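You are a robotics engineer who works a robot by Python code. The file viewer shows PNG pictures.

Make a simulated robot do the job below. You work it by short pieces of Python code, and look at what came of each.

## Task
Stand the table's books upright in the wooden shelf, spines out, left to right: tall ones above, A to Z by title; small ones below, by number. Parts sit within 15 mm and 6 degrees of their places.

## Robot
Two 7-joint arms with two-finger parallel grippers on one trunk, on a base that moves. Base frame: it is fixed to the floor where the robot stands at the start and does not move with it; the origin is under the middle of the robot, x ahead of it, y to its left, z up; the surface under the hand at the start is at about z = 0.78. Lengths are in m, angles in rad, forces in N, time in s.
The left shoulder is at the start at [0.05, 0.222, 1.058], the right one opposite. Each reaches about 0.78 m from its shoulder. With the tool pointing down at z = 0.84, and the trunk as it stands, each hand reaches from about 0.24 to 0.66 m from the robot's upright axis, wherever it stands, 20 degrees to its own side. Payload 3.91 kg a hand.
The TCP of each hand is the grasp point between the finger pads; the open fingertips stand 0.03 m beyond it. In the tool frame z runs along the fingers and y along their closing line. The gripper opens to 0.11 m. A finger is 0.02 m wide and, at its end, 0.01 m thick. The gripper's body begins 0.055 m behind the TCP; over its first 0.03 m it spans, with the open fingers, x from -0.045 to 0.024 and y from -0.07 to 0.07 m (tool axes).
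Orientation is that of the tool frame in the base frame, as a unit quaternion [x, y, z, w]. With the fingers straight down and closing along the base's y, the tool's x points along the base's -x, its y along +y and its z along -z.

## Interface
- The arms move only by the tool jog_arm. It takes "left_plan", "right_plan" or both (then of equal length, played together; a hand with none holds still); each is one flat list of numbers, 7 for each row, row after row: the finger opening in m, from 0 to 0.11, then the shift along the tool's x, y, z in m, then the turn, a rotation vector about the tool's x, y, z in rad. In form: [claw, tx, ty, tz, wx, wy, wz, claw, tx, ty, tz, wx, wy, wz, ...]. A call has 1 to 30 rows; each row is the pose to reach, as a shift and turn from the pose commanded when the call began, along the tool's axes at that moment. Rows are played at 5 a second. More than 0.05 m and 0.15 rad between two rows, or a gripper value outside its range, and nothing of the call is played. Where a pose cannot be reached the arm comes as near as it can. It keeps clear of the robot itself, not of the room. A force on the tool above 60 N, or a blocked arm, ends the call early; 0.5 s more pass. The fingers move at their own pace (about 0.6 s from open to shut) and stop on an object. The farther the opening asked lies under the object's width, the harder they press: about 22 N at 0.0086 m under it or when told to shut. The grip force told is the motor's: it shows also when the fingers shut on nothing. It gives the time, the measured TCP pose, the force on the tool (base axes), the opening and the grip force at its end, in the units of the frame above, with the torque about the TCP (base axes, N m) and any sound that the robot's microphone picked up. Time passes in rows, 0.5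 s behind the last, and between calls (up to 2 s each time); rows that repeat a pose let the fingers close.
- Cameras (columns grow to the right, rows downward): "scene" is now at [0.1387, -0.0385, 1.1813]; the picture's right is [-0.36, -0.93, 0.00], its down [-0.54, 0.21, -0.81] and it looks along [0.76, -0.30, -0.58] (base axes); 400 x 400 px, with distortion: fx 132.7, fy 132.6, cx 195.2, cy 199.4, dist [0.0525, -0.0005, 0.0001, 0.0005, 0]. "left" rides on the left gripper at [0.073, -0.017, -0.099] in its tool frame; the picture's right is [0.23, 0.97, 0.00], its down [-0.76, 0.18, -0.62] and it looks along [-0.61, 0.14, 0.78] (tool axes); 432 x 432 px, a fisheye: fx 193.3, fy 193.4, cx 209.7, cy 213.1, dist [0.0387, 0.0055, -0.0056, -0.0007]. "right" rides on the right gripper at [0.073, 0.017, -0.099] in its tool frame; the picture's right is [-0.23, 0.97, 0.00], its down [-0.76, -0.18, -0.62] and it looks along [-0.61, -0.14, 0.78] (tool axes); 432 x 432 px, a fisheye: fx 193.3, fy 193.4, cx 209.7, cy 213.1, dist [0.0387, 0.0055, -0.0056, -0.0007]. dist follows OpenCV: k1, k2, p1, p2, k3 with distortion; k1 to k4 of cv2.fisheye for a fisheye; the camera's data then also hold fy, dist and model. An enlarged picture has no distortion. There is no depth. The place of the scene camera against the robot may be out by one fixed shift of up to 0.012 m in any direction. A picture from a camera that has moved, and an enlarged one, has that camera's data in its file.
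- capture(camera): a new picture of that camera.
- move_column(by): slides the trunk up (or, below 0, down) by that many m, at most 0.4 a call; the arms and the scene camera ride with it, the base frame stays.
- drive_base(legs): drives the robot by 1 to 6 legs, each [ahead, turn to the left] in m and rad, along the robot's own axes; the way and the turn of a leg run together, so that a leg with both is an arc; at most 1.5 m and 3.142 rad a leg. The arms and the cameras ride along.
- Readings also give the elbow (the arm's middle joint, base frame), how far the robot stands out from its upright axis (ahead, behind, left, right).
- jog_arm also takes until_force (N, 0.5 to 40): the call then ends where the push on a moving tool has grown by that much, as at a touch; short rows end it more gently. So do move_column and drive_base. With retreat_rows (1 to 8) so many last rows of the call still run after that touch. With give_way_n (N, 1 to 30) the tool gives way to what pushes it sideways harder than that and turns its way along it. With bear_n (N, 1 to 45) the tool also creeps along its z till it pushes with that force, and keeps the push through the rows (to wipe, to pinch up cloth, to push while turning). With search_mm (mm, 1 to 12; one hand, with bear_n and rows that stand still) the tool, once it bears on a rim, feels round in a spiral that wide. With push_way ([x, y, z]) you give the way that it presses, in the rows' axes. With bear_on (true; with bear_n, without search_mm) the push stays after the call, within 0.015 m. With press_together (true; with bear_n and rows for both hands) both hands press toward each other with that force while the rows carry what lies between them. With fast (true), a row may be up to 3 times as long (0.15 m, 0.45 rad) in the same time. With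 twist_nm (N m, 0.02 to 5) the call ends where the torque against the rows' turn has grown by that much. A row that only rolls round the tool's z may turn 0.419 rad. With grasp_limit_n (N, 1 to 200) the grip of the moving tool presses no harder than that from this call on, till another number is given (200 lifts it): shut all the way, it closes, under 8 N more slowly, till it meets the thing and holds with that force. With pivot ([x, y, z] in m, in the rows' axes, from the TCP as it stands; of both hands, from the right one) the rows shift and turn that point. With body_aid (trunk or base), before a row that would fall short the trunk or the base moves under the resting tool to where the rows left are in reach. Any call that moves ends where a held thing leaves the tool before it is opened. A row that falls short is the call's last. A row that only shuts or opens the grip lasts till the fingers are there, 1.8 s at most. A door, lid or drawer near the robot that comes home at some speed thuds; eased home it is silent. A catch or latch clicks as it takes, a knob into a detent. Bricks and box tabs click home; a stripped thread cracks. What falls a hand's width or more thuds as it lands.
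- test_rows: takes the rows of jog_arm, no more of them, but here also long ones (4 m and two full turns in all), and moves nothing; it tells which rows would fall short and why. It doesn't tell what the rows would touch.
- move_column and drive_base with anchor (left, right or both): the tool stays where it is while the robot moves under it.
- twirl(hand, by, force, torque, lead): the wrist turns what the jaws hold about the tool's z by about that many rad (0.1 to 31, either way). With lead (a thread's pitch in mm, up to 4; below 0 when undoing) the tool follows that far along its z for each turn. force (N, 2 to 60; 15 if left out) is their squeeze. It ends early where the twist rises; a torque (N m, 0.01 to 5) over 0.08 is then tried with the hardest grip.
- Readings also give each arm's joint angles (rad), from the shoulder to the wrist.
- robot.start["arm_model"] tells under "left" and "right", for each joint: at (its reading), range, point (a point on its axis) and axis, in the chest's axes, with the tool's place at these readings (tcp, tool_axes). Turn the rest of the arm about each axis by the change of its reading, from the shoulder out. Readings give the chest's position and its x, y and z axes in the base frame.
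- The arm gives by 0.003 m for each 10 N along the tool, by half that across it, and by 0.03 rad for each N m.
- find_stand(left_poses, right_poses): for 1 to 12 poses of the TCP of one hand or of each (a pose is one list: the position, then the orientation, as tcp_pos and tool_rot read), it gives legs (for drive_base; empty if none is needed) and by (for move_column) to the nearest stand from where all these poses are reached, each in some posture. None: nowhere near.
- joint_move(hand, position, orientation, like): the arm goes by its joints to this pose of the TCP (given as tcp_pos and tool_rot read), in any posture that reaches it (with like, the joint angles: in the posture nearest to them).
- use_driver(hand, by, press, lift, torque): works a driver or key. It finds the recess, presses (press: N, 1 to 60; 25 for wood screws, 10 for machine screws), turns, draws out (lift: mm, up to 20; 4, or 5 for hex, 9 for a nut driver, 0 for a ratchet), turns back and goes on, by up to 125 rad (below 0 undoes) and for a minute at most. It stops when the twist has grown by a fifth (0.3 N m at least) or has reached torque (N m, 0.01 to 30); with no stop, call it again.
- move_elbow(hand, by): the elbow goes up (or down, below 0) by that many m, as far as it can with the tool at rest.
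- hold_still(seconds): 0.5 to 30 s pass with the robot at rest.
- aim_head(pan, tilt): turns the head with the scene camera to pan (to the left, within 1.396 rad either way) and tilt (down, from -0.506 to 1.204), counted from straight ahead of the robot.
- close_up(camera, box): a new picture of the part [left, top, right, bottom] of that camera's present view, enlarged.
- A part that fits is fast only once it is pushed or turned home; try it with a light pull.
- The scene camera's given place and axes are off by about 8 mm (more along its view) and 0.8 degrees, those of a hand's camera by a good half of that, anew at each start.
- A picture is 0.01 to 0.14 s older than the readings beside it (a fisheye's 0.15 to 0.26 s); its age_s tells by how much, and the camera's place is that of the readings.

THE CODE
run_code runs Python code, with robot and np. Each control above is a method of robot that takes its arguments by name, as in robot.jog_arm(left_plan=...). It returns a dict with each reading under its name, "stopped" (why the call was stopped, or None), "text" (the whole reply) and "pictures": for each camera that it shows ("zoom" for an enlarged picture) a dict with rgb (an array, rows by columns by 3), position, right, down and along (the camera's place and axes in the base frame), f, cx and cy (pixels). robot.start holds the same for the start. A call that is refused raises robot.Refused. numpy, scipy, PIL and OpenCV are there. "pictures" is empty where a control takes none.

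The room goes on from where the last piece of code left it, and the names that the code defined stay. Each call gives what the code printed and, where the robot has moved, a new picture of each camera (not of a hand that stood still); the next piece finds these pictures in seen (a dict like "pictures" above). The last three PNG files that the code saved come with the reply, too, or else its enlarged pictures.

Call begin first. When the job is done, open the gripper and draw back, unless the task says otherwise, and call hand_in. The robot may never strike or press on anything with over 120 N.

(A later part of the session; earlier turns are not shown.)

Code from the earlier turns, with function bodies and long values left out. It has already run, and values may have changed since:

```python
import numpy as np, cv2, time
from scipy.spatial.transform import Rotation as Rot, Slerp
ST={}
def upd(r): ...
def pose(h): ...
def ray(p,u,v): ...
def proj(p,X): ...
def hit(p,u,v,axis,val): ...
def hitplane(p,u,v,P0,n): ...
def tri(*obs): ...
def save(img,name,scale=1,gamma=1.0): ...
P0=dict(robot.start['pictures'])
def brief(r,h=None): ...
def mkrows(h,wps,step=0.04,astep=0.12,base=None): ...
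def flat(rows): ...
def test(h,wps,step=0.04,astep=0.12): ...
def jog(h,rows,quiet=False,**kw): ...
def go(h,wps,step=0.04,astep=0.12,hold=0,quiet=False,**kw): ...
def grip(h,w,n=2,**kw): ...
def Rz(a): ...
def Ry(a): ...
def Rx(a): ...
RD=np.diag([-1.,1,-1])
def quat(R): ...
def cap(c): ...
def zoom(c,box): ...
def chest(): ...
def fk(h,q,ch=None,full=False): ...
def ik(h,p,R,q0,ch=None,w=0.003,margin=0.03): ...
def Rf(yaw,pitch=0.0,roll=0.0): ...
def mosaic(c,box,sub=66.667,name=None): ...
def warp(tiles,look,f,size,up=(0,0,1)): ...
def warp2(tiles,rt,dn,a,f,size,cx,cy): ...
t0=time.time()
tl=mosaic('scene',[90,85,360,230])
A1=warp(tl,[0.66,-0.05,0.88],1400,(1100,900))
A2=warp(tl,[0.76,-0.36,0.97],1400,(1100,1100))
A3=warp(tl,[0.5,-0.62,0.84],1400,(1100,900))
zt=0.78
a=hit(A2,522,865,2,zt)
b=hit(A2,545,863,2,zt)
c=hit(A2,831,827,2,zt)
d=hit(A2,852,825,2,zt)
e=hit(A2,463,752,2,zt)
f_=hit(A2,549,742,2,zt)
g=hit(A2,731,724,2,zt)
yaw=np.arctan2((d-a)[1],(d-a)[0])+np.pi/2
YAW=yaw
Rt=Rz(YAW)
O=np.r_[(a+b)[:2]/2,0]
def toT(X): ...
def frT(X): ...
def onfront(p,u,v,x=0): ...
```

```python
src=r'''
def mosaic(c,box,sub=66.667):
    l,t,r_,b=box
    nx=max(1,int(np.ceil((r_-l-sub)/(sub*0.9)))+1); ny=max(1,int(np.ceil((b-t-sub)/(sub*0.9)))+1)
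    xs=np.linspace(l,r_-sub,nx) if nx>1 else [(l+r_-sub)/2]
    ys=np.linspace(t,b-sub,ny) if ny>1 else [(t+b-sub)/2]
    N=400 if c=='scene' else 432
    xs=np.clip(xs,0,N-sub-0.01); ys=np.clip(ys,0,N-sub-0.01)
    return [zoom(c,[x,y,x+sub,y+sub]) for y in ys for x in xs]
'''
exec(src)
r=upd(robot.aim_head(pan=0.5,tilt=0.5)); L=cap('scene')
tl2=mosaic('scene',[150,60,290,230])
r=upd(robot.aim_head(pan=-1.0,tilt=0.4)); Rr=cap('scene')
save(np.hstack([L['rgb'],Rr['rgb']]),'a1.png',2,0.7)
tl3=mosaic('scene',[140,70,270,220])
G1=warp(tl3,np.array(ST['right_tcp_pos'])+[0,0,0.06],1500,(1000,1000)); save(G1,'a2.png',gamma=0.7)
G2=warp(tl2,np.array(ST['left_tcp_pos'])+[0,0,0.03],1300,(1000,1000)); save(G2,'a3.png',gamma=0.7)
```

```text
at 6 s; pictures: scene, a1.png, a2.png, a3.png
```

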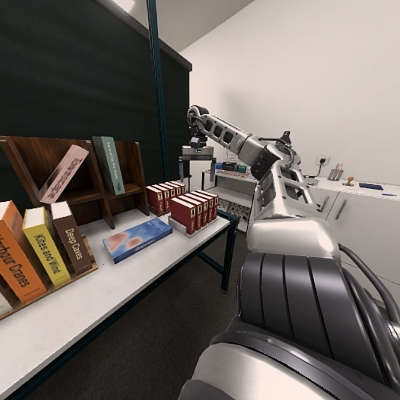

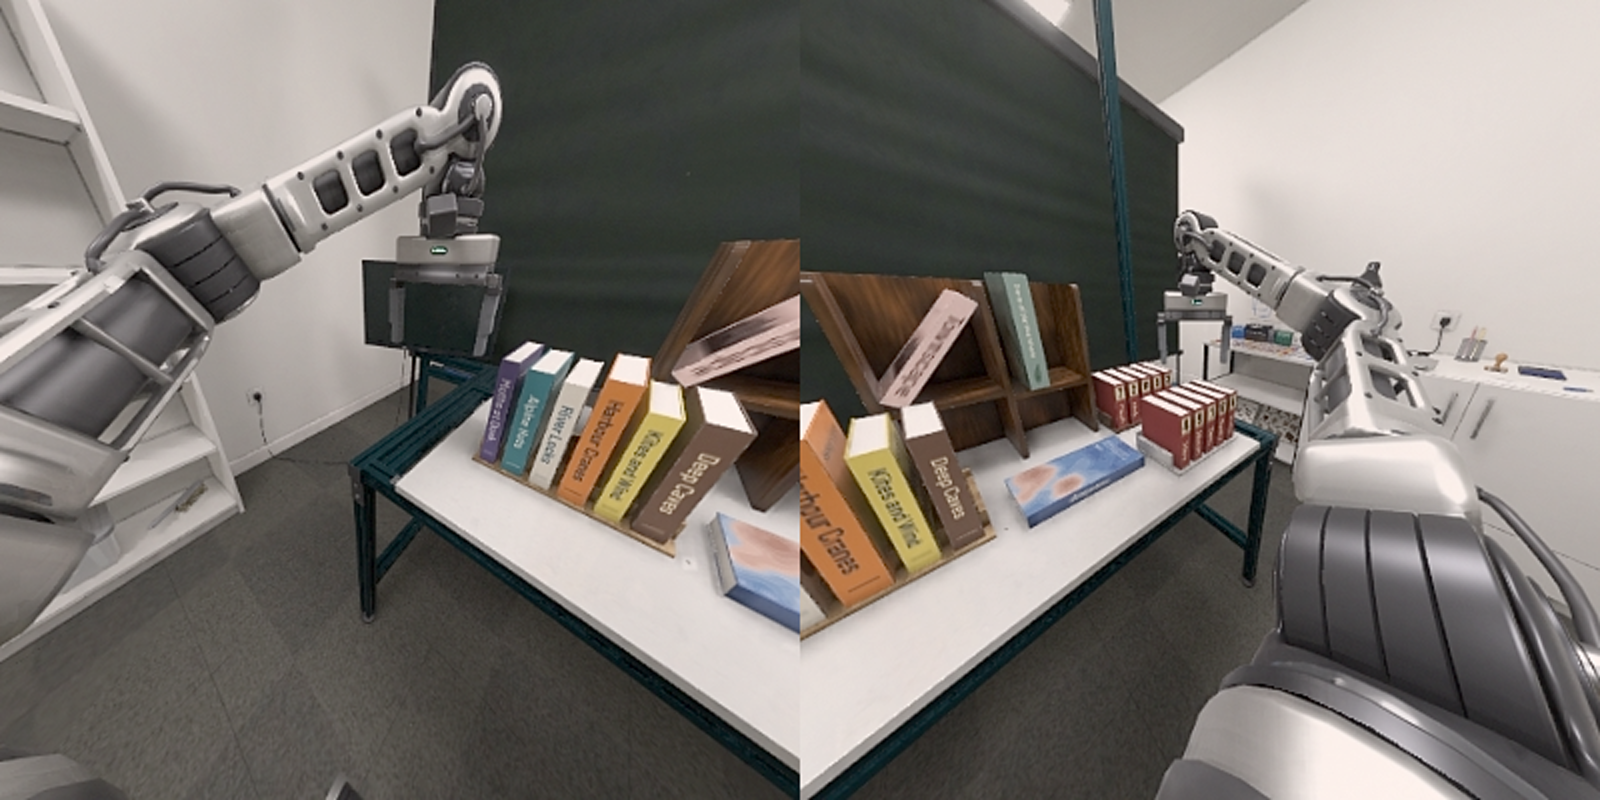

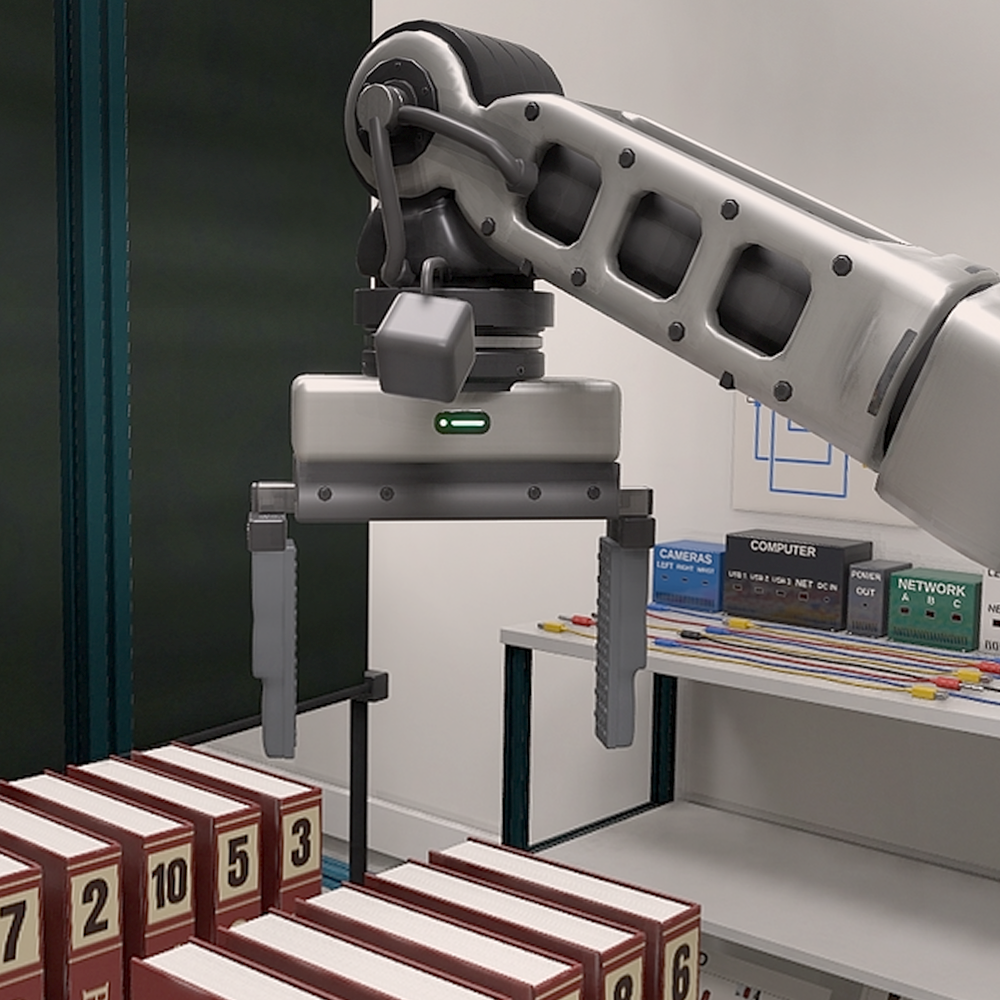

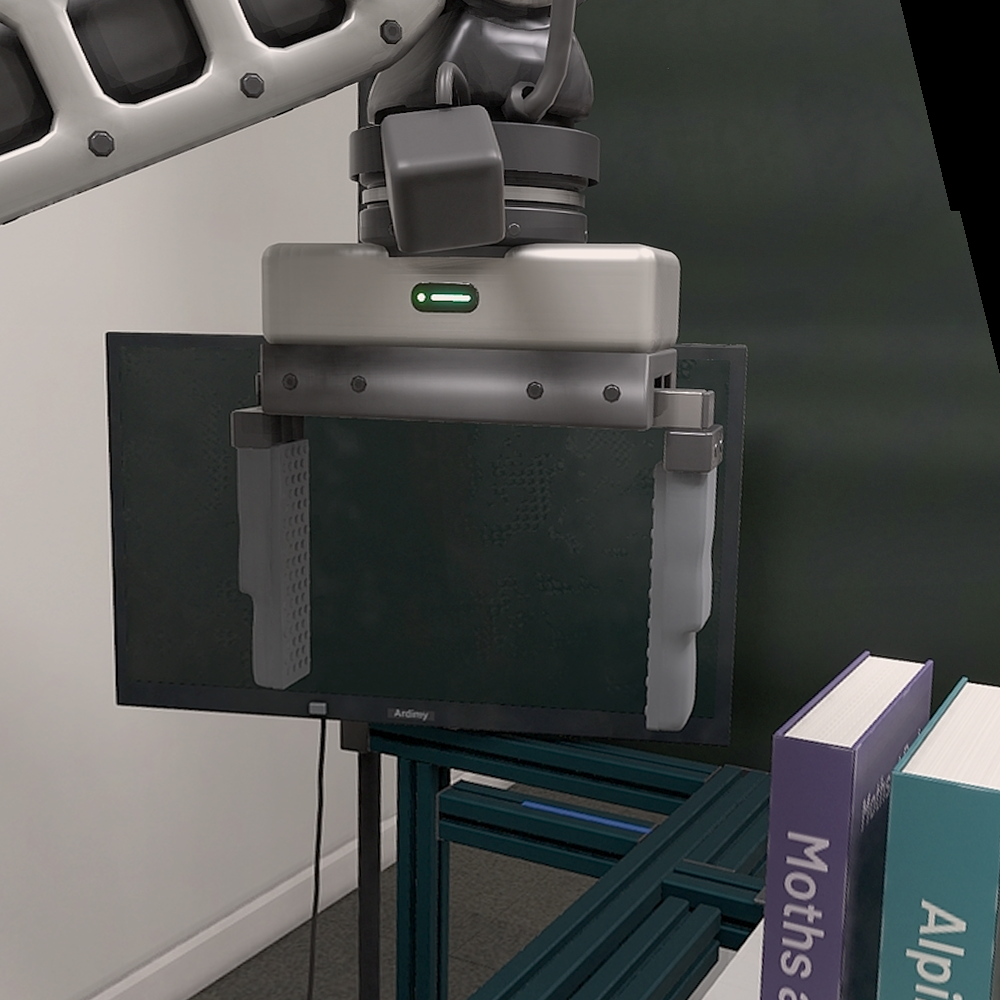

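```python
r=upd(robot.move_column(by=0.14)); brief(r); print(ST['chest position'])
r=upd(robot.aim_head(pan=-0.3,tilt=0.6))
tg={}
for h,p,yw in [('right',[0.52,-0.42,1.24],-0.3),('left',[0.57,0.25,1.24],-0.1)]:
    q,e1,e2=ik(h,np.array(p),Rf(yw,0.5),np.array([0.8,0.9,-0.5,2.0,0.7,-1.2,-2.0]))
    print(h,q.round(2),e1,e2); tg[h]=(p,Rf(yw,0.5),q)
    q0=np.array(ST[h+'_joint angles'])
    for a in np.linspace(0,1,7):
        pp,RR,pts=fk(h,q0+a*(q-q0),full=True); print('  ',pp,pts[3])
```

```text
t=8.8 stopped=None
  left p=[0.4885, 0.1605, 1.2474] q=[-0.001, 1.0, -0.001, -0.002] F=[-0.4, -0.7, -0.7] T=[0.0, 0.0, -0.01] w=0.1097 gf=0.1
  right p=[0.3623, -0.5481, 1.2304] q=[0.434, 0.901, -0.002, 0.002] F=[-0.3, -1.0, 0.7] T=[0.01, -0.02, 0.02] w=0.1100 gf=0.0
[0.0001, 0.0007, 1.1976]
right [ 1.07  1.16 -0.46  1.92  0.8  -1.47 -2.44] 2.2546345567152215e-05 8.711177514787923e-05
   [ 0.3627 -0.548   1.2313] [ 0.1078 -0.4975  1.2945]
   [ 0.485  -0.4191  1.2605] [ 0.1322 -0.495   1.2833]
   [ 0.5358 -0.3112  1.3518] [ 0.1531 -0.493   1.2652]
   [ 0.55   -0.2975  1.4406] [ 0.1685 -0.4916  1.2413]
   [ 0.5657 -0.3562  1.4514] [ 0.1769 -0.4909  1.2132]
   [ 0.5696 -0.4112  1.3663] [ 0.1771 -0.4908  1.1828]
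   [ 0.52 -0.42  1.24] [ 0.1685 -0.4914  1.1525]
left [ 1.24  0.81 -0.64  1.87  0.81 -1.44 -2.54] 2.8824842593482386e-05 0.00010566481959504939
   [0.4875 0.1617 1.2472] [0.2974 0.3414 1.3148]
   [0.4842 0.0429 1.2725] [0.3027 0.3568 1.2827]
   [ 0.4823 -0.0026  1.3717] [0.3028 0.3721 1.2508]
   [0.5199 0.0444 1.4571] [0.2981 0.3871 1.2202]
   [0.581  0.1351 1.4557] [0.2887 0.4017 1.1914]
   [0.6118 0.2097 1.3644] [0.2751 0.4159 1.1654]
   [0.57 0.25 1.24] [0.258  0.4296 1.1427]
at 10 s; pictures: scene, right, left
```

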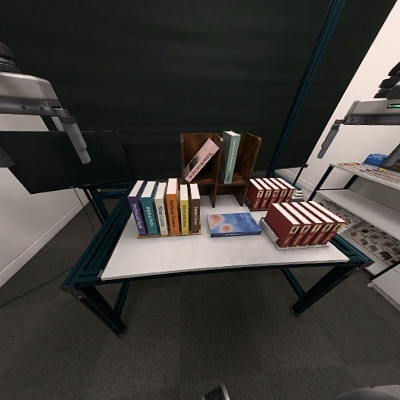

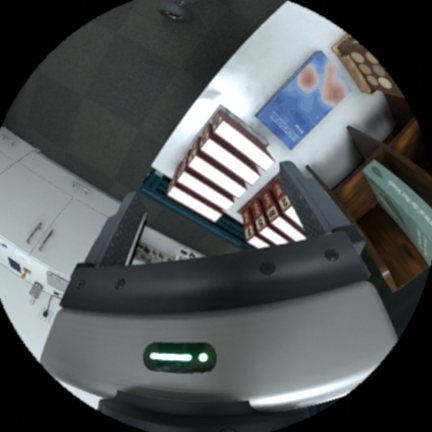

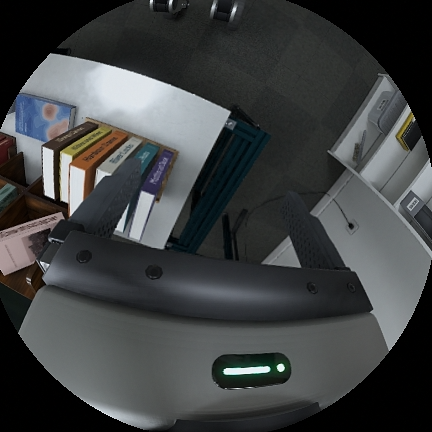

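```python
TB=mosaic('scene',[120,120,350,255])
for h in ['right','left']:
    p,R,q=tg[h]
    try:
        r=upd(robot.joint_move(hand=h,position=list(p),orientation=quat(R),like=[float(x) for x in q])); brief(r,h); print(ST[h+'_joint angles'],ST[h+'_elbow'],ST['chest position'])
    except robot.Refused as e: print('refused',e)
B1=warp(TB,[0.66,-0.28,0.90],1250,(1500,1000)); save(B1,'a1.png',gamma=0.65)
```

```text
t=16.3 stopped=None
  right p=[0.5203, -0.4211, 1.2407] q=[0.851, -0.13, 0.504, 0.076] F=[0.5, -0.6, -0.1] T=[-0.02, -0.01, 0.01] w=0.1100 gf=0.1
[-0.223, 2.004, 0.405, 1.918, 1.107, -0.895, -2.014] [0.0962, -0.4887, 1.3221] [0.0001, 0.0006, 1.199]
t=20.7 stopped=None
  left p=[0.5701, 0.2496, 1.2403] q=[0.859, -0.044, 0.509, 0.025] F=[0.2, 0.1, 0.3] T=[-0.01, -0.04, 0.0] w=0.1097 gf=0.2
[2.164, 1.012, -1.864, 1.864, 1.117, -0.935, -2.182] [0.1973, 0.4673, 1.2907] [-0.001, -0.0006, 1.1969]
at 21 s; pictures: scene, right, left, a1.png
```

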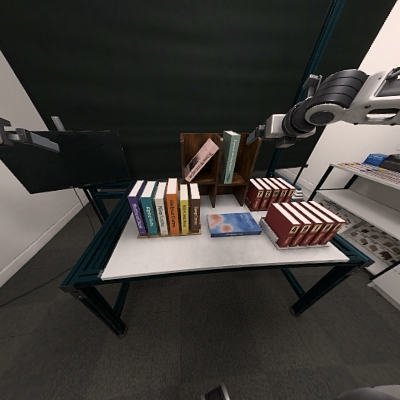

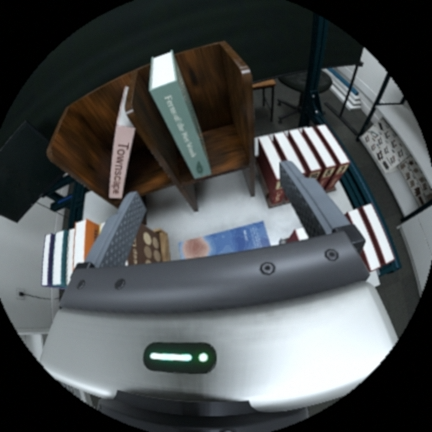

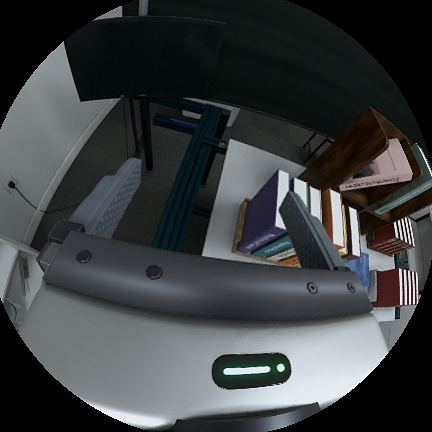

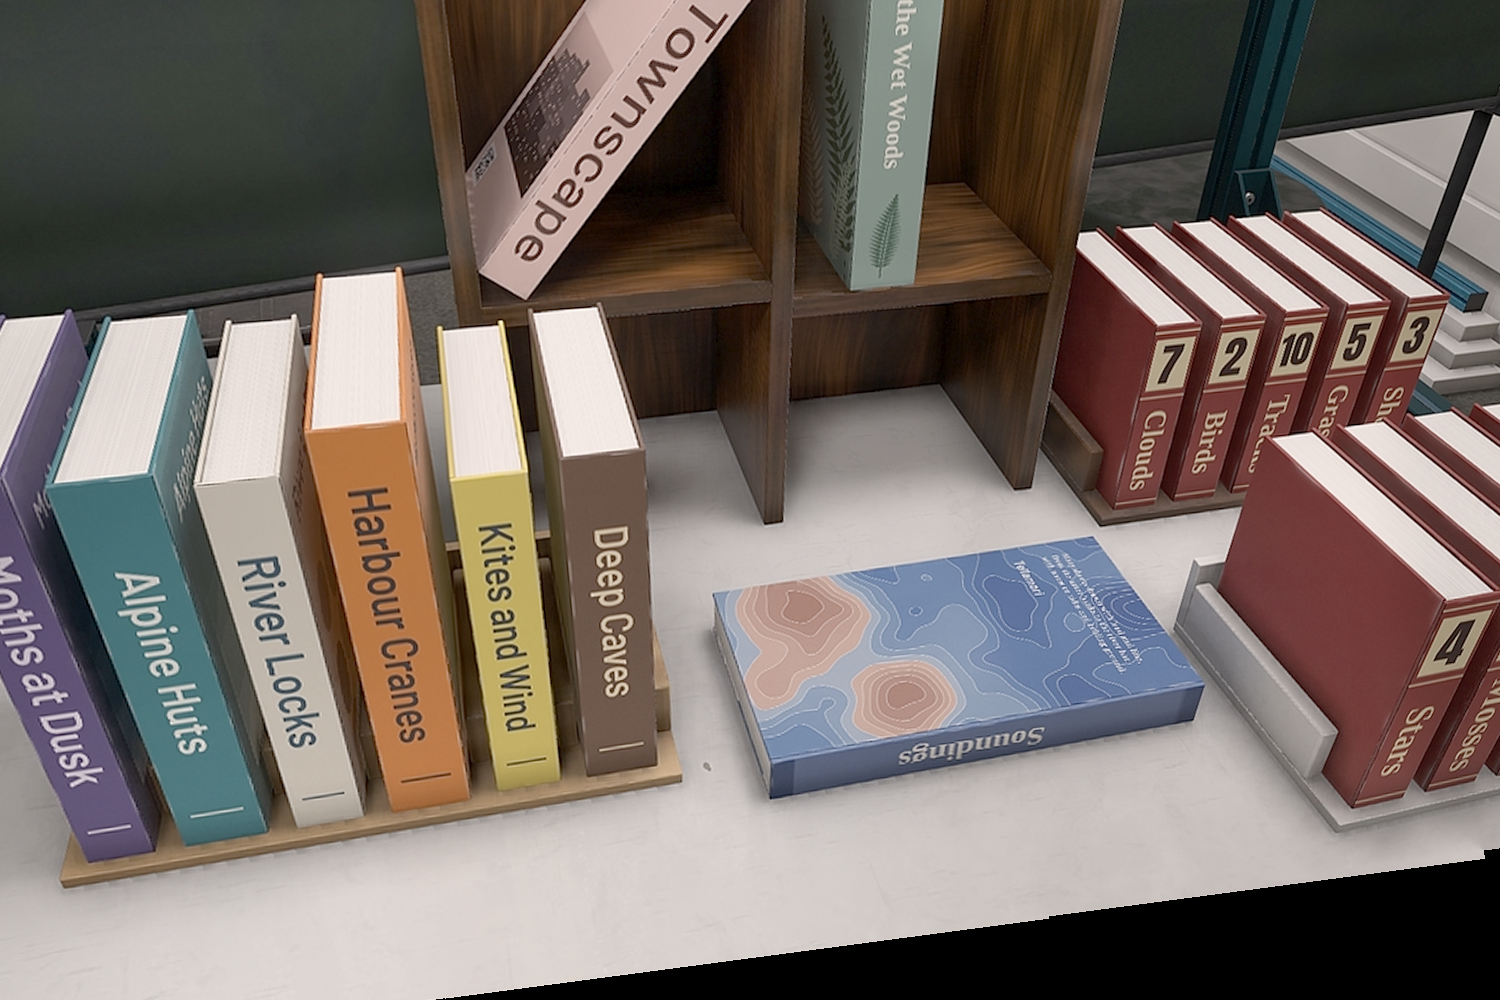

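```python
r=upd(robot.aim_head(pan=-1.39,tilt=0.6)); Rr=cap('scene')
r=upd(robot.aim_head(pan=1.39,tilt=0.6)); L=cap('scene')
save(np.hstack([L['rgb'],Rr['rgb']]),'a1.png',1.5,0.7)
for uv in [(358,260),(398,305)]: print(hit(P0['scene'],*uv,2,0))
for uv in [(143,400),(210,345),(108,332),(290,292)]: print(uv,hit(P0['scene'],*uv,2,0.04))
r=upd(robot.aim_head(pan=0,tilt=0.6))
print(ST['stands out'])
```

```text
[ 0.2824 -1.6511  0.    ]
[ 0.0132 -1.4782  0.    ]
(143, 400) [0.235 0.182 0.04 ]
(210, 345) [ 0.2628 -0.1772  0.04  ]
(108, 332) [0.5394 0.3673 0.04  ]
(290, 292) [ 0.2885 -0.8396  0.04  ]
[0.607, 0.293, 0.532, 0.561]
at 27 s; pictures: scene, a1.png
```

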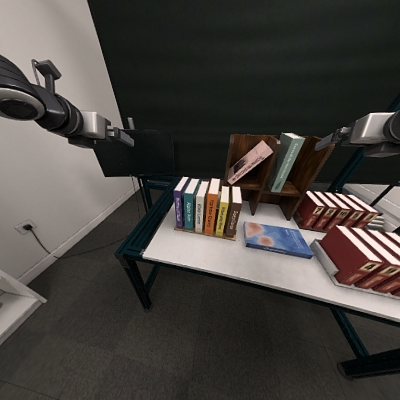

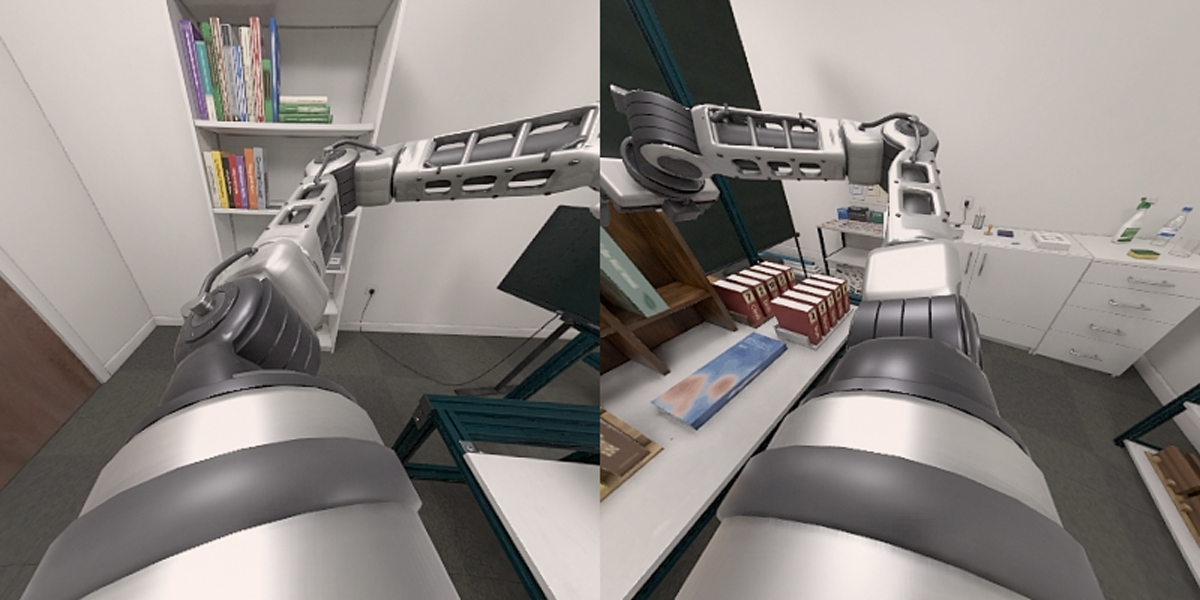

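```python
YAW=-0.22; Rt=Rz(YAW); O=np.array([0.7739,-0.357,0])
def baseT():
    c,C=chest(); return toT([c[0],c[1],0])[:2], np.arctan2(C[1,0],C[0,0])-YAW
print(baseT())
r=upd(robot.drive_base(legs=[[-0.05,0],[0,-1.22]])); brief(r); print(baseT(),ST['robot x, y, heading'])
b,hd=baseT(); d=(0-b[1])/np.sin(hd); print(d)
r=upd(robot.drive_base(legs=[[float(d),0],[0,float(-hd)]])); brief(r); print(baseT(),ST['robot x, y, heading'],ST['chest position'])
```

```text
(array([-0.8341,  0.1787]), np.float64(0.22))
t=31.2 stopped=None
  left p=[0.381, -0.4479, 1.2403] q=[0.678, -0.528, 0.404, 0.313] F=[-0.3, 0.0, 0.1] T=[0.0, 0.02, 0.01] w=0.1097 gf=0.2
  right p=[-0.2647, -0.6322, 1.2387] q=[0.623, -0.592, 0.372, 0.35] F=[0.6, 0.3, -1.1] T=[-0.02, 0.0, 0.02] w=0.1100 gf=0.0
(array([-0.8812,  0.1695]), np.float64(-0.9994109947543959)) [-0.0524, -0.0018, -1.22]
0.2014801336156323
t=35.4 stopped=None
  left p=[0.6302, -0.0656, 1.2405] q=[0.848, -0.137, 0.506, 0.08] F=[-0.3, 0.0, -0.1] T=[0.0, -0.01, 0.01] w=0.1097 gf=0.1
  right p=[0.4366, -0.7096, 1.2389] q=[0.832, -0.219, 0.494, 0.127] F=[0.2, -0.2, -0.2] T=[0.01, -0.01, -0.01] w=0.1100 gf=0.1
(array([-0.7727, -0.    ]), np.float64(0.004031756902850181)) [0.0158, -0.1883, -0.217] [0.0198, -0.1884, 1.1971]
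at 35 s; pictures: scene, right, left
```

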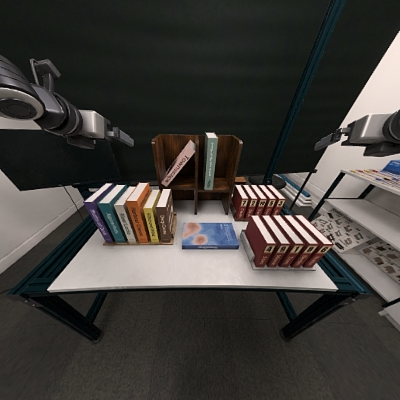

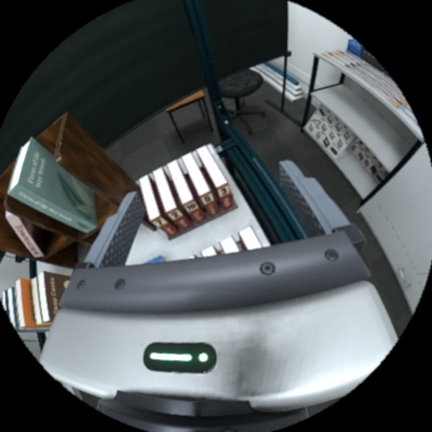

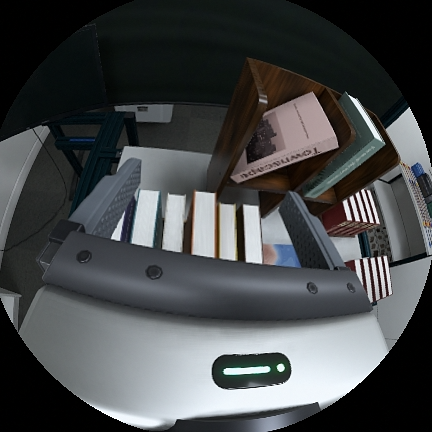

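```python
def RT(yaw=0,pitch=0,roll=0): return Rz(YAW)@Rf(yaw,pitch,roll)
def eulT(R):
    M=Rz(YAW).T@R@np.array([[0,0,1.],[0,-1,0],[1,0,0]]).T
    return Rot.from_matrix(M).as_euler('ZYX')
def poseT(h):
    p,R=pose(h); return toT(p),eulT(R)
VIEWS=[]
def view(c,box=None,sub=None,store=True):
    if c=='scene':
        tl=mosaic(c,box or [70,110,345,290],sub or 80)
    else:
        tl=mosaic(c,box or [25,5,415,275],sub or 144)
    raw=cap(c)
    v=dict(cam=c,tiles=tl,raw=raw,st=dict(ST))
    if store: VIEWS.append(v)
    return v
def W(p,e): return (frT(p),RT(*e))
view('scene')
plan=[([-0.22,-0.33,1.17],(0.3,0.2,0)),([-0.20,-0.10,1.17],(0,0.1,0)),([-0.20,-0.10,1.17],(0,0.1,0.8)),([-0.25,0.02,1.14],(0.15,0.3,-0.4))]
for p,e in plan:
    t=test('right',[W(p,e)])
    if 'every row' not in t: print(p,e,t); continue
    r=go('right',[W(p,e)],quiet=True); print(poseT('right'),ST['right_joint angles'],toT(ST['right_elbow']),ST['chest position'])
    view('right')
v=VIEWS[2]; im=warp(v['tiles'],frT([0,0,1.0]),600,(1200,1000)); save(im,'a1.png',gamma=0.7)
```

```text
(array([-0.2181, -0.3306,  1.1715]), array([ 0.3024,  0.2041, -0.0001])) [-0.7, 1.815, 0.625, 1.941, 0.403, -0.218, -1.794] [-0.6538 -0.5069  1.2508] [0.02, -0.1881, 1.1971]
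[-0.2, -0.1, 1.17] (0, 0.1, 0) right hand would fall short: row 6 (row 6: joint 1, 2 at its end (1 is at the shoulder); short by 0.015 m and 0.017 rad; another posture of the arm reaches the last pose; with body_aid the robot looks for a place from which the rows are in reach)
[-0.2, -0.1, 1.17] (0, 0.1, 0.8) right hand would fall short: row 8 (row 8: joint 1, 2 at its end (1 is at the shoulder); short by 0.013 m and 0.052 rad; another posture of the arm reaches the last pose; with body_aid the robot looks for a place from which the rows are in reach)
[-0.25, 0.02, 1.14] (0.15, 0.3, -0.4) right hand would fall short: row 7, 8, 9 (row 7: joint 1, 2 at its end (1 is at the shoulder); short by 0.012 m and 0.017 rad; another posture of the arm reaches the last pose; with body_aid the robot looks for a place from which the rows are in reach)
Traceback (most recent call last):
  File "code14", line 26, in <module>
    v=VIEWS[2]; im=warp(v['tiles'],frT([0,0,1.0]),600,(1200,1000)); save(im,'a1.png',gamma=0.7)
      ~~~~~^^^
IndexError: list index out of range
at 37 s; pictures: scene, right, 102_zoom.png, 103_zoom.png, 104_zoom.png
```

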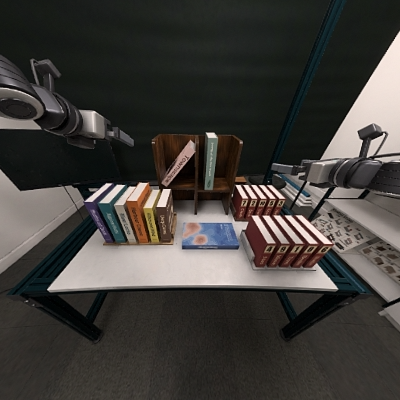

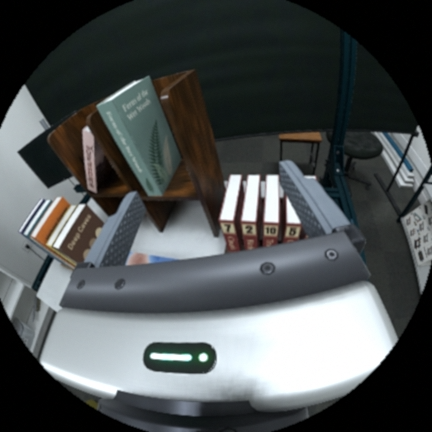

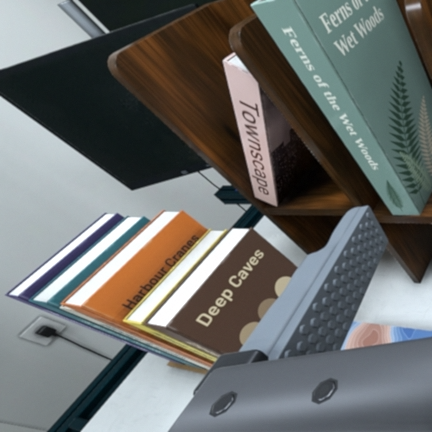

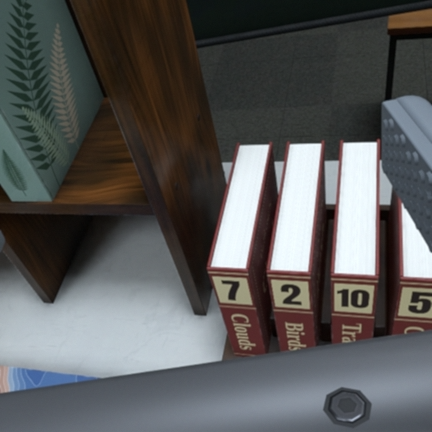

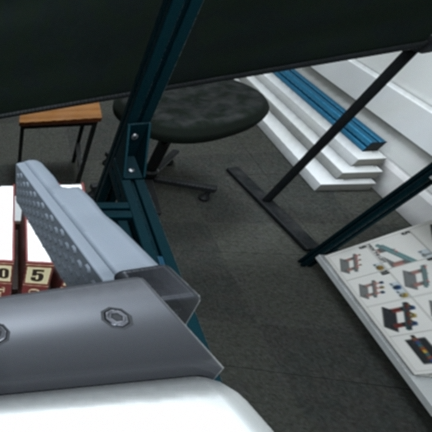

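```python
for h in ['right','left']:
    r=upd(robot.move_elbow(hand=h,by=-0.15)); brief(r,h); print(ST[h+'_joint angles'],toT(ST[h+'_elbow']))
def stat(h):
    p,e=poseT(h); print(h,'T',p,'ypr',e.round(3),'q',ST[h+'_joint angles'],'elb',toT(ST[h+'_elbow']).round(3),'chz',ST['chest position'][2])
for p,e in plan[1:]:
    t=test('right',[W(p,e)])
    if 'every row' not in t: print(p,e,t); continue
    r=go('right',[W(p,e)],quiet=True); stat('right')
    view('right')
v=VIEWS[2]; im=warp(v['tiles'],frT([0,0,1.0]),600,(1200,1000)); save(im,'a1.png',gamma=0.7)
```

```text
t=38.2 stopped=None
  right p=[0.4889, -0.6323, 1.1714] q=[0.775, 0.03, 0.631, -0.025] F=[-0.2, -0.3, 0.7] T=[-0.03, 0.02, -0.01] w=0.1100 gf=0.0
  >> right hand out of reach, approached as far as the arm can: row 1
[-1.018, 1.751, 1.012, 1.939, 0.71, -0.274, -2.169] [-0.6586 -0.5089  1.2234]
t=40.3 stopped=None
  left p=[0.629, -0.0655, 1.2411] q=[0.849, -0.136, 0.504, 0.079] F=[-0.1, -0.4, -1.4] T=[0.02, 0.01, 0.0] w=0.1097 gf=0.0
[1.236, 0.813, -0.642, 1.868, 0.812, -1.431, -2.546] [-0.5195  0.4303  1.1438]
[-0.2, -0.1, 1.17] (0, 0.1, 0) right hand would fall short: row 6 (row 6: joint 1, 2 at its end (1 is at the shoulder); short by 0.014 m and 0.017 rad; another posture of the arm reaches the last pose; with body_aid the robot looks for a place from which the rows are in reach)
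[-0.2, -0.1, 1.17] (0, 0.1, 0.8) right hand would fall short: row 8 (row 8: joint 1, 2 at its end (1 is at the shoulder); short by 0.013 m and 0.052 rad; another posture of the arm reaches the last pose; with body_aid the robot looks for a place from which the rows are in reach)
[-0.25, 0.02, 1.14] (0.15, 0.3, -0.4) right hand would fall short: row 7, 8, 9 (row 7: joint 1, 2 at its end (1 is at the shoulder); short by 0.011 m and 0.017 rad; another posture of the arm reaches the last pose; with body_aid the robot looks for a place from which the rows are in reach)
Traceback (most recent call last):
  File "code15", line 11, in <module>
    v=VIEWS[2]; im=warp(v['tiles'],frT([0,0,1.0]),600,(1200,1000)); save(im,'a1.png',gamma=0.7)
      ~~~~~^^^
IndexError: list index out of range
at 40 s; pictures: scene
```

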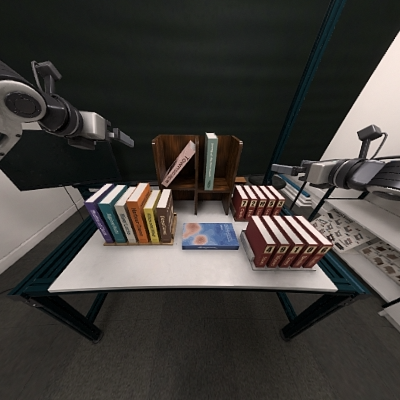

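```python
w=W([-0.29,-0.36,1.2],(0.1,0.3,0)); print(test('right',[w]))
r=go('right',[w],quiet=True); stat('right')
p,R=W([-0.27,-0.28,1.2],(0,0.3,0))
q,e1,e2=ik('right',p,R,np.array([0.8,0.6,-0.3,2.2,0.5,-1.4,-2.4])); print(q,e1,e2)
try:
    r=upd(robot.joint_move(hand='right',position=[float(x) for x in p],orientation=quat(R),like=[float(x) for x in q])); brief(r,'right'); stat('right')
except robot.Refused as e: print('refused',e)
save(cap('right'),'a1.png')
```

```text
every row is in reach
right T [-0.2921 -0.3575  1.2001] ypr [0.103 0.294 0.003] q [-0.829, 1.506, 1.066, 2.213, 0.895, -0.712, -2.335] elb [-0.714 -0.521  1.19 ] chz 1.1989
[ 0.6622  0.8314 -0.1905  2.2729  0.5122 -1.4134 -2.5187] 1.6743559414367818e-05 3.3886911465883163e-05
t=45.8 stopped=None
  right p=[0.4498, -0.5699, 1.1989] q=[0.799, -0.088, 0.591, 0.067] F=[-0.1, 0.6, 0.4] T=[-0.02, 0.0, 0.0] w=0.1100 gf=0.0
right T [-0.2698 -0.2785  1.1989] ypr [-0.003  0.297 -0.003] q [1.257, 1.272, -0.995, 2.274, 0.592, -1.134, -2.039] elb [-0.622 -0.501  1.176] chz 1.1984
at 46 s; pictures: scene, right, a1.png
```

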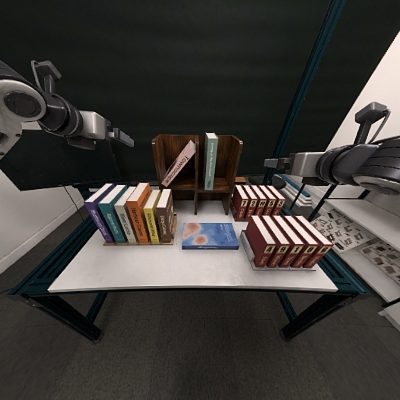

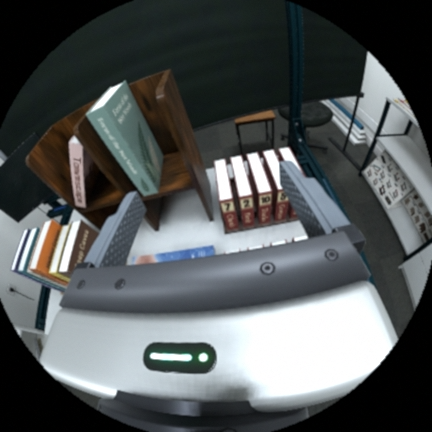

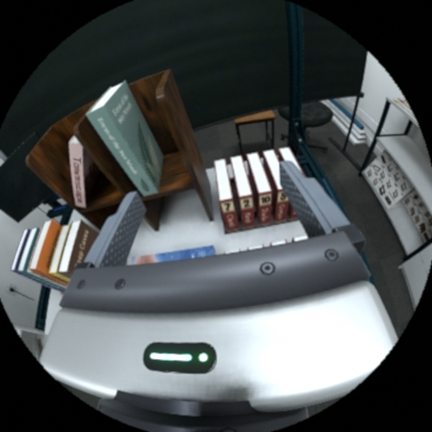

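```python
r=upd(robot.move_elbow(hand='right',by=-0.07)); stat('right')
def tour(h,plan):
    for p,e in plan:
        t=test(h,[W(p,e)])
        if 'every row' not in t: print(p,e,t); continue
        r=go(h,[W(p,e)],quiet=True); stat(h)
        view(h)
view('right')
tour('right',plan[1:]+[([-0.25,-0.10,1.08],(0.4,0.2,0.4))])
v=VIEWS[3]; im=warp(v['tiles'],frT([0,0,1.0]),600,(1200,1000)); save(im,'a1.png',gamma=0.7)
```

```text
right T [-0.2698 -0.2786  1.199 ] ypr [0.001 0.297 0.   ] q [0.826, 1.077, -0.456, 2.271, 0.574, -1.283, -2.276] elb [-0.599 -0.481  1.11 ] chz 1.1969
right T [-0.2023 -0.1031  1.1709] ypr [-0.003  0.104 -0.002] q [0.963, 0.452, -0.888, 1.995, -0.14, -1.349, -2.149] elb [-0.489 -0.337  1.05 ] chz 1.1977
right T [-0.1978 -0.0991  1.1697] ypr [0.003 0.103 0.805] q [0.775, 0.248, -0.646, 1.97, -0.246, -1.285, -1.618] elb [-0.506 -0.283  0.999] chz 1.1978
right T [-0.2509  0.0214  1.1395] ypr [ 0.148  0.291 -0.405] q [1.115, 0.225, -1.131, 1.951, 0.009, -1.553, -2.45] elb [-0.453 -0.271  1.078] chz 1.1976
right T [-0.2493 -0.1003  1.0813] ypr [0.404 0.202 0.404] q [0.618, 0.667, -0.744, 2.147, 0.145, -0.892, -1.965] elb [-0.568 -0.392  1.006] chz 1.1973
at 55 s; pictures: scene, right, a1.png
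```

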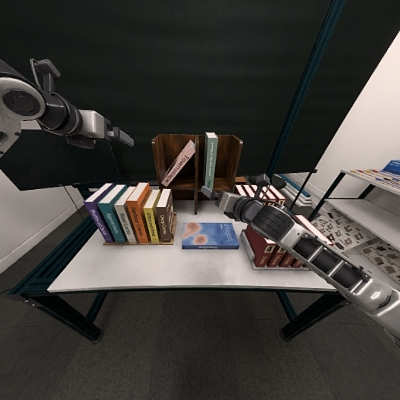

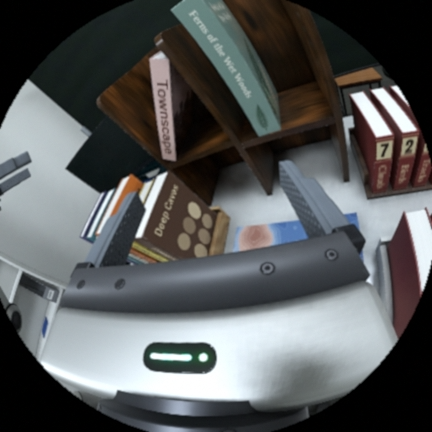

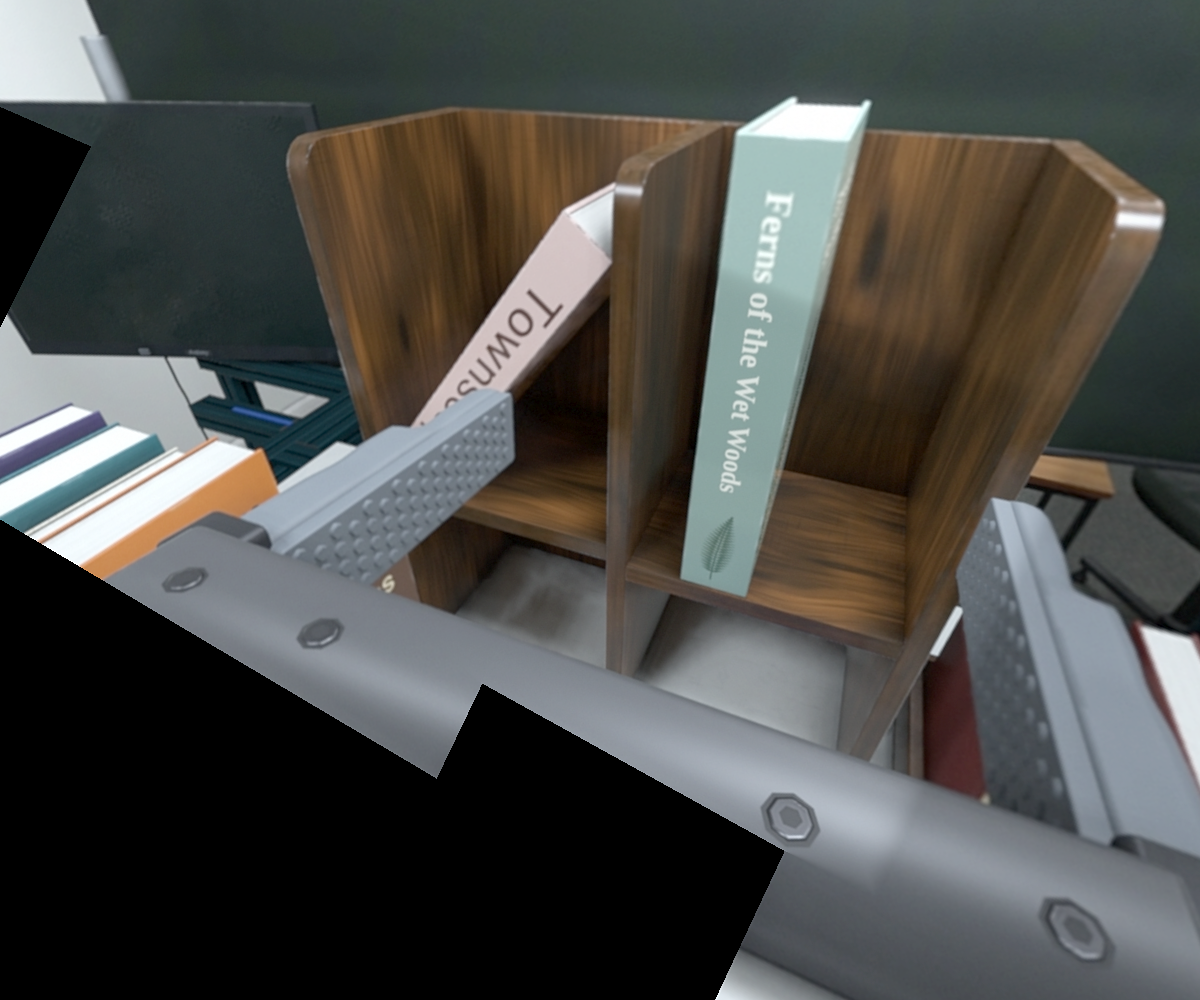

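```python
r=upd(robot.move_elbow(hand='right',by=0.07)); stat('right')
tour('right',[([-0.16,-0.04,1.02],(0.7,0.45,0.0)),([-0.2,-0.08,0.99],(0.1,0.35,0.3)),([-0.25,-0.12,1.08],(-0.3,0.5,0.9)),([-0.22,-0.35,1.10],(0.0,0.35,0.0)),([-0.3,-0.35,1.12],(0.5,0.7,0.5))])
v=VIEWS[7]; im=warp(v['tiles'],frT([-0.02,0.1,0.85]),700,(1200,900)); save(im,'a1.png',gamma=0.7)
r=go('right',[W([-0.25,-0.45,1.22],(0,0.3,0))],quiet=True); stat('right')
```

```text
right T [-0.2488 -0.0979  1.0798] ypr [0.398 0.202 0.403] q [0.894, 0.822, -1.08, 2.145, 0.058, -0.869, -1.625] elb [-0.547 -0.428  1.067] chz 1.1952
right T [-0.1607 -0.0413  1.0201] ypr [0.702 0.451 0.001] q [1.41, 0.607, -1.646, 1.55, 0.761, -0.374, -2.379] elb [-0.47  -0.373  1.157] chz 1.1954
right T [-0.2003 -0.0833  0.9912] ypr [0.097 0.354 0.302] q [0.88, 0.531, -1.19, 1.82, -0.112, -1.133, -1.592] elb [-0.514 -0.356  1.031] chz 1.1954
right T [-0.2501 -0.1193  1.0801] ypr [-0.296  0.495  0.901] q [0.857, 0.316, -0.873, 2.005, -0.12, -1.845, -1.203] elb [-0.494 -0.297  1.018] chz 1.1953
right T [-0.2183 -0.3486  1.0998] ypr [ 0.005  0.347 -0.002] q [0.815, 1.286, -0.819, 1.997, 0.473, -0.757, -2.129] elb [-0.641 -0.502  1.14 ] chz 1.1954
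right T [-0.3016 -0.3509  1.1221] ypr [0.5   0.708 0.5  ] q [0.942, 1.546, -0.77, 1.969, 1.698, -0.874, -2.738] elb [-0.694 -0.518  1.193] chz 1.1954
right T [-0.2512 -0.4505  1.2168] ypr [-0.     0.3    0.004] q [0.967, 1.578, -0.71, 1.88, 1.117, -0.627, -2.592] elb [-0.706 -0.52   1.201] chz 1.1954
at 67 s; pictures: scene, right, a1.png
```

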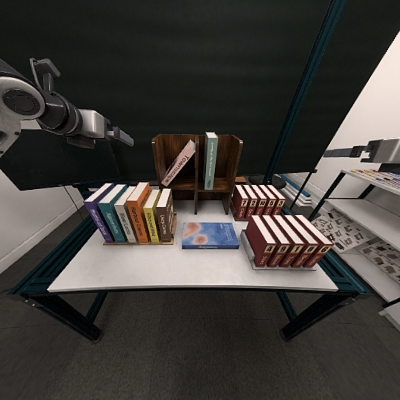

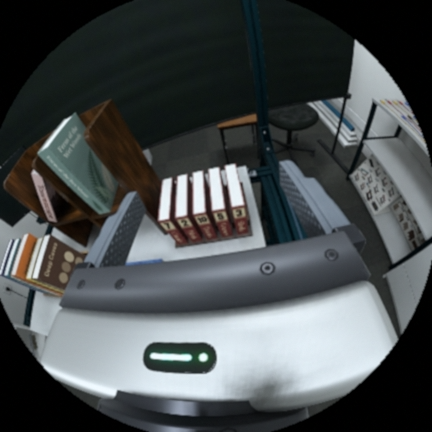

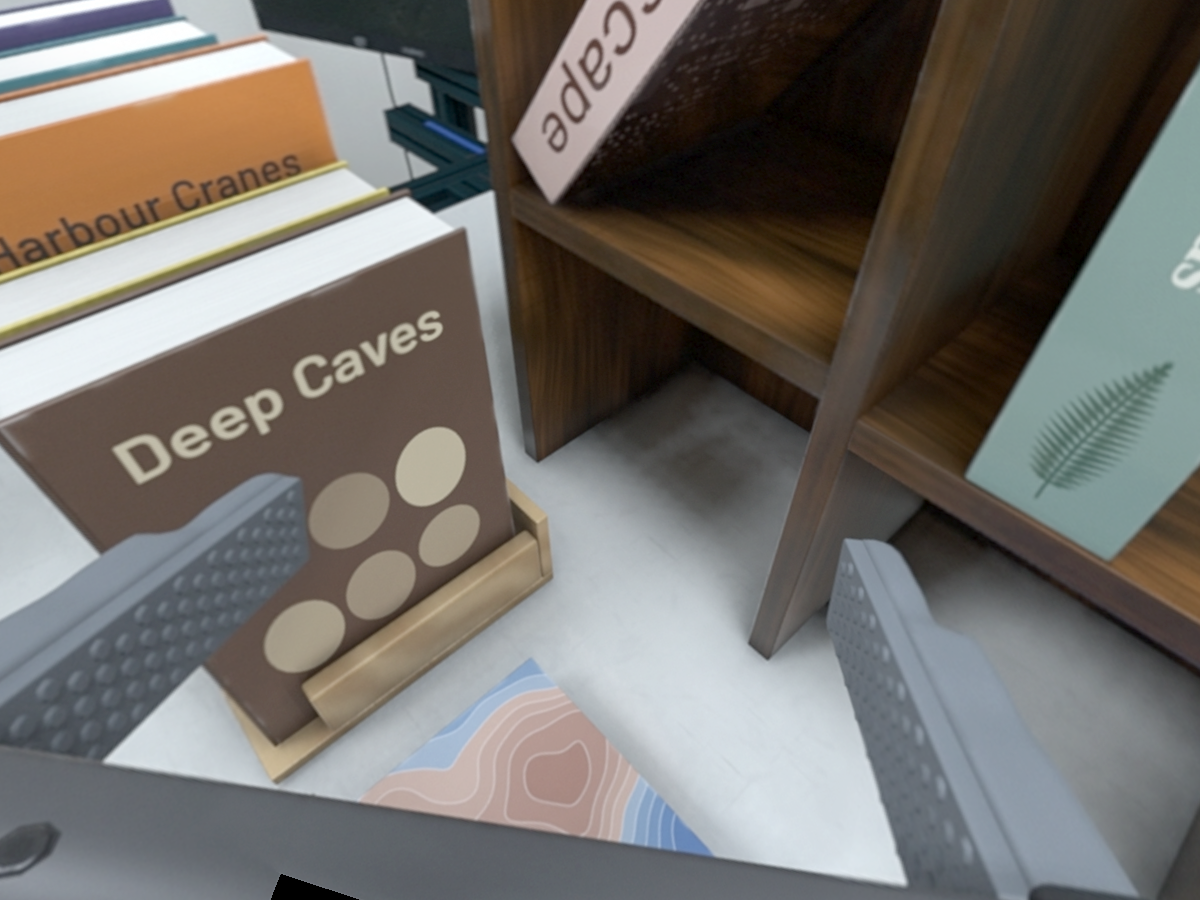

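```python
stat('left'); view('left')
tour('left',[([-0.22,0.30,1.17],(-0.4,0.2,0)),([-0.20,0.10,1.17],(0,0.1,0)),([-0.20,0.10,1.17],(0,0.1,-0.8)),([-0.25,-0.02,1.15],(-0.15,0.3,0.4)),([-0.28,0.10,1.14],(-0.4,0.3,-0.4)),([-0.32,0.15,1.14],(0.3,0.5,-0.9)),([-0.36,0.28,1.12],(0,0.4,0)),([-0.36,0.30,1.12],(-0.5,0.6,-0.5))])
r=go('left',[W([-0.27,0.42,1.22],(0,0.3,0))],quiet=True); stat('left')
view('scene')
save(cap('scene'),'a1.png')
```

```text
left T [-0.205   0.2528  1.2412] ypr [-0.096  0.5    0.001] q [1.244, 0.81, -0.644, 1.864, 0.815, -1.436, -2.546] elb [-0.516  0.433  1.144] chz 1.1954
left T [-0.2196  0.3008  1.1673] ypr [-0.407  0.198 -0.002] q [0.679, 1.189, -0.463, 1.934, 1.127, -0.546, -2.904] elb [-0.639  0.497  1.115] chz 1.1954
left T [-0.1984  0.0999  1.1694] ypr [0.006 0.105 0.001] q [0.843, 0.309, -0.737, 1.965, -0.218, -1.312, -2.321] elb [-0.501  0.303  1.018] chz 1.1973
left T [-0.2008  0.0994  1.1725] ypr [-0.001  0.097 -0.796] q [0.679, 0.086, -0.508, 1.969, -0.314, -1.234, -1.813] elb [-0.523  0.239  0.976] chz 1.1968
left T [-0.2496 -0.0192  1.1487] ypr [-0.144  0.294  0.398] q [1.014, 0.133, -0.993, 1.932, -0.065, -1.56, -2.604] elb [-0.467  0.247  1.048] chz 1.1967
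left T [-0.2781  0.1011  1.1426] ypr [-0.41   0.306 -0.401] q [0.618, 0.396, -0.445, 2.269, 0.368, -1.335, -2.33] elb [-0.55   0.328  0.981] chz 1.1974
left T [-0.3199  0.1481  1.1387] ypr [ 0.308  0.503 -0.905] q [0.618, -0.052, -0.506, 2.297, -0.534, -2.005, -1.836] elb [-0.535  0.2    0.968] chz 1.1978
[-0.36, 0.28, 1.12] (0, 0.4, 0) left hand would fall short: row 5, 6, 7, 8, 9 (row 5: joint 4 at its end (1 is at the shoulder); short by 0.015 m and 0.105 rad; the last pose is in reach with the trunk moved by -0.1 m; with body_aid the robot looks for a place from which the rows are in reach)
left T [-0.3607  0.302   1.1194] ypr [-0.506  0.601 -0.494] q [0.3, 0.613, 0.429, 2.3, 1.166, -1.71, -2.747] elb [-0.637  0.398  0.973] chz 1.1976
left T [-0.2707  0.4198  1.2213] ypr [ 0.001  0.302 -0.005] q [0.435, 1.072, 0.201, 2.018, 0.92, -1.148, -2.81] elb [-0.648  0.487  1.077] chz 1.1974
at 82 s; pictures: scene, left, a1.png
```

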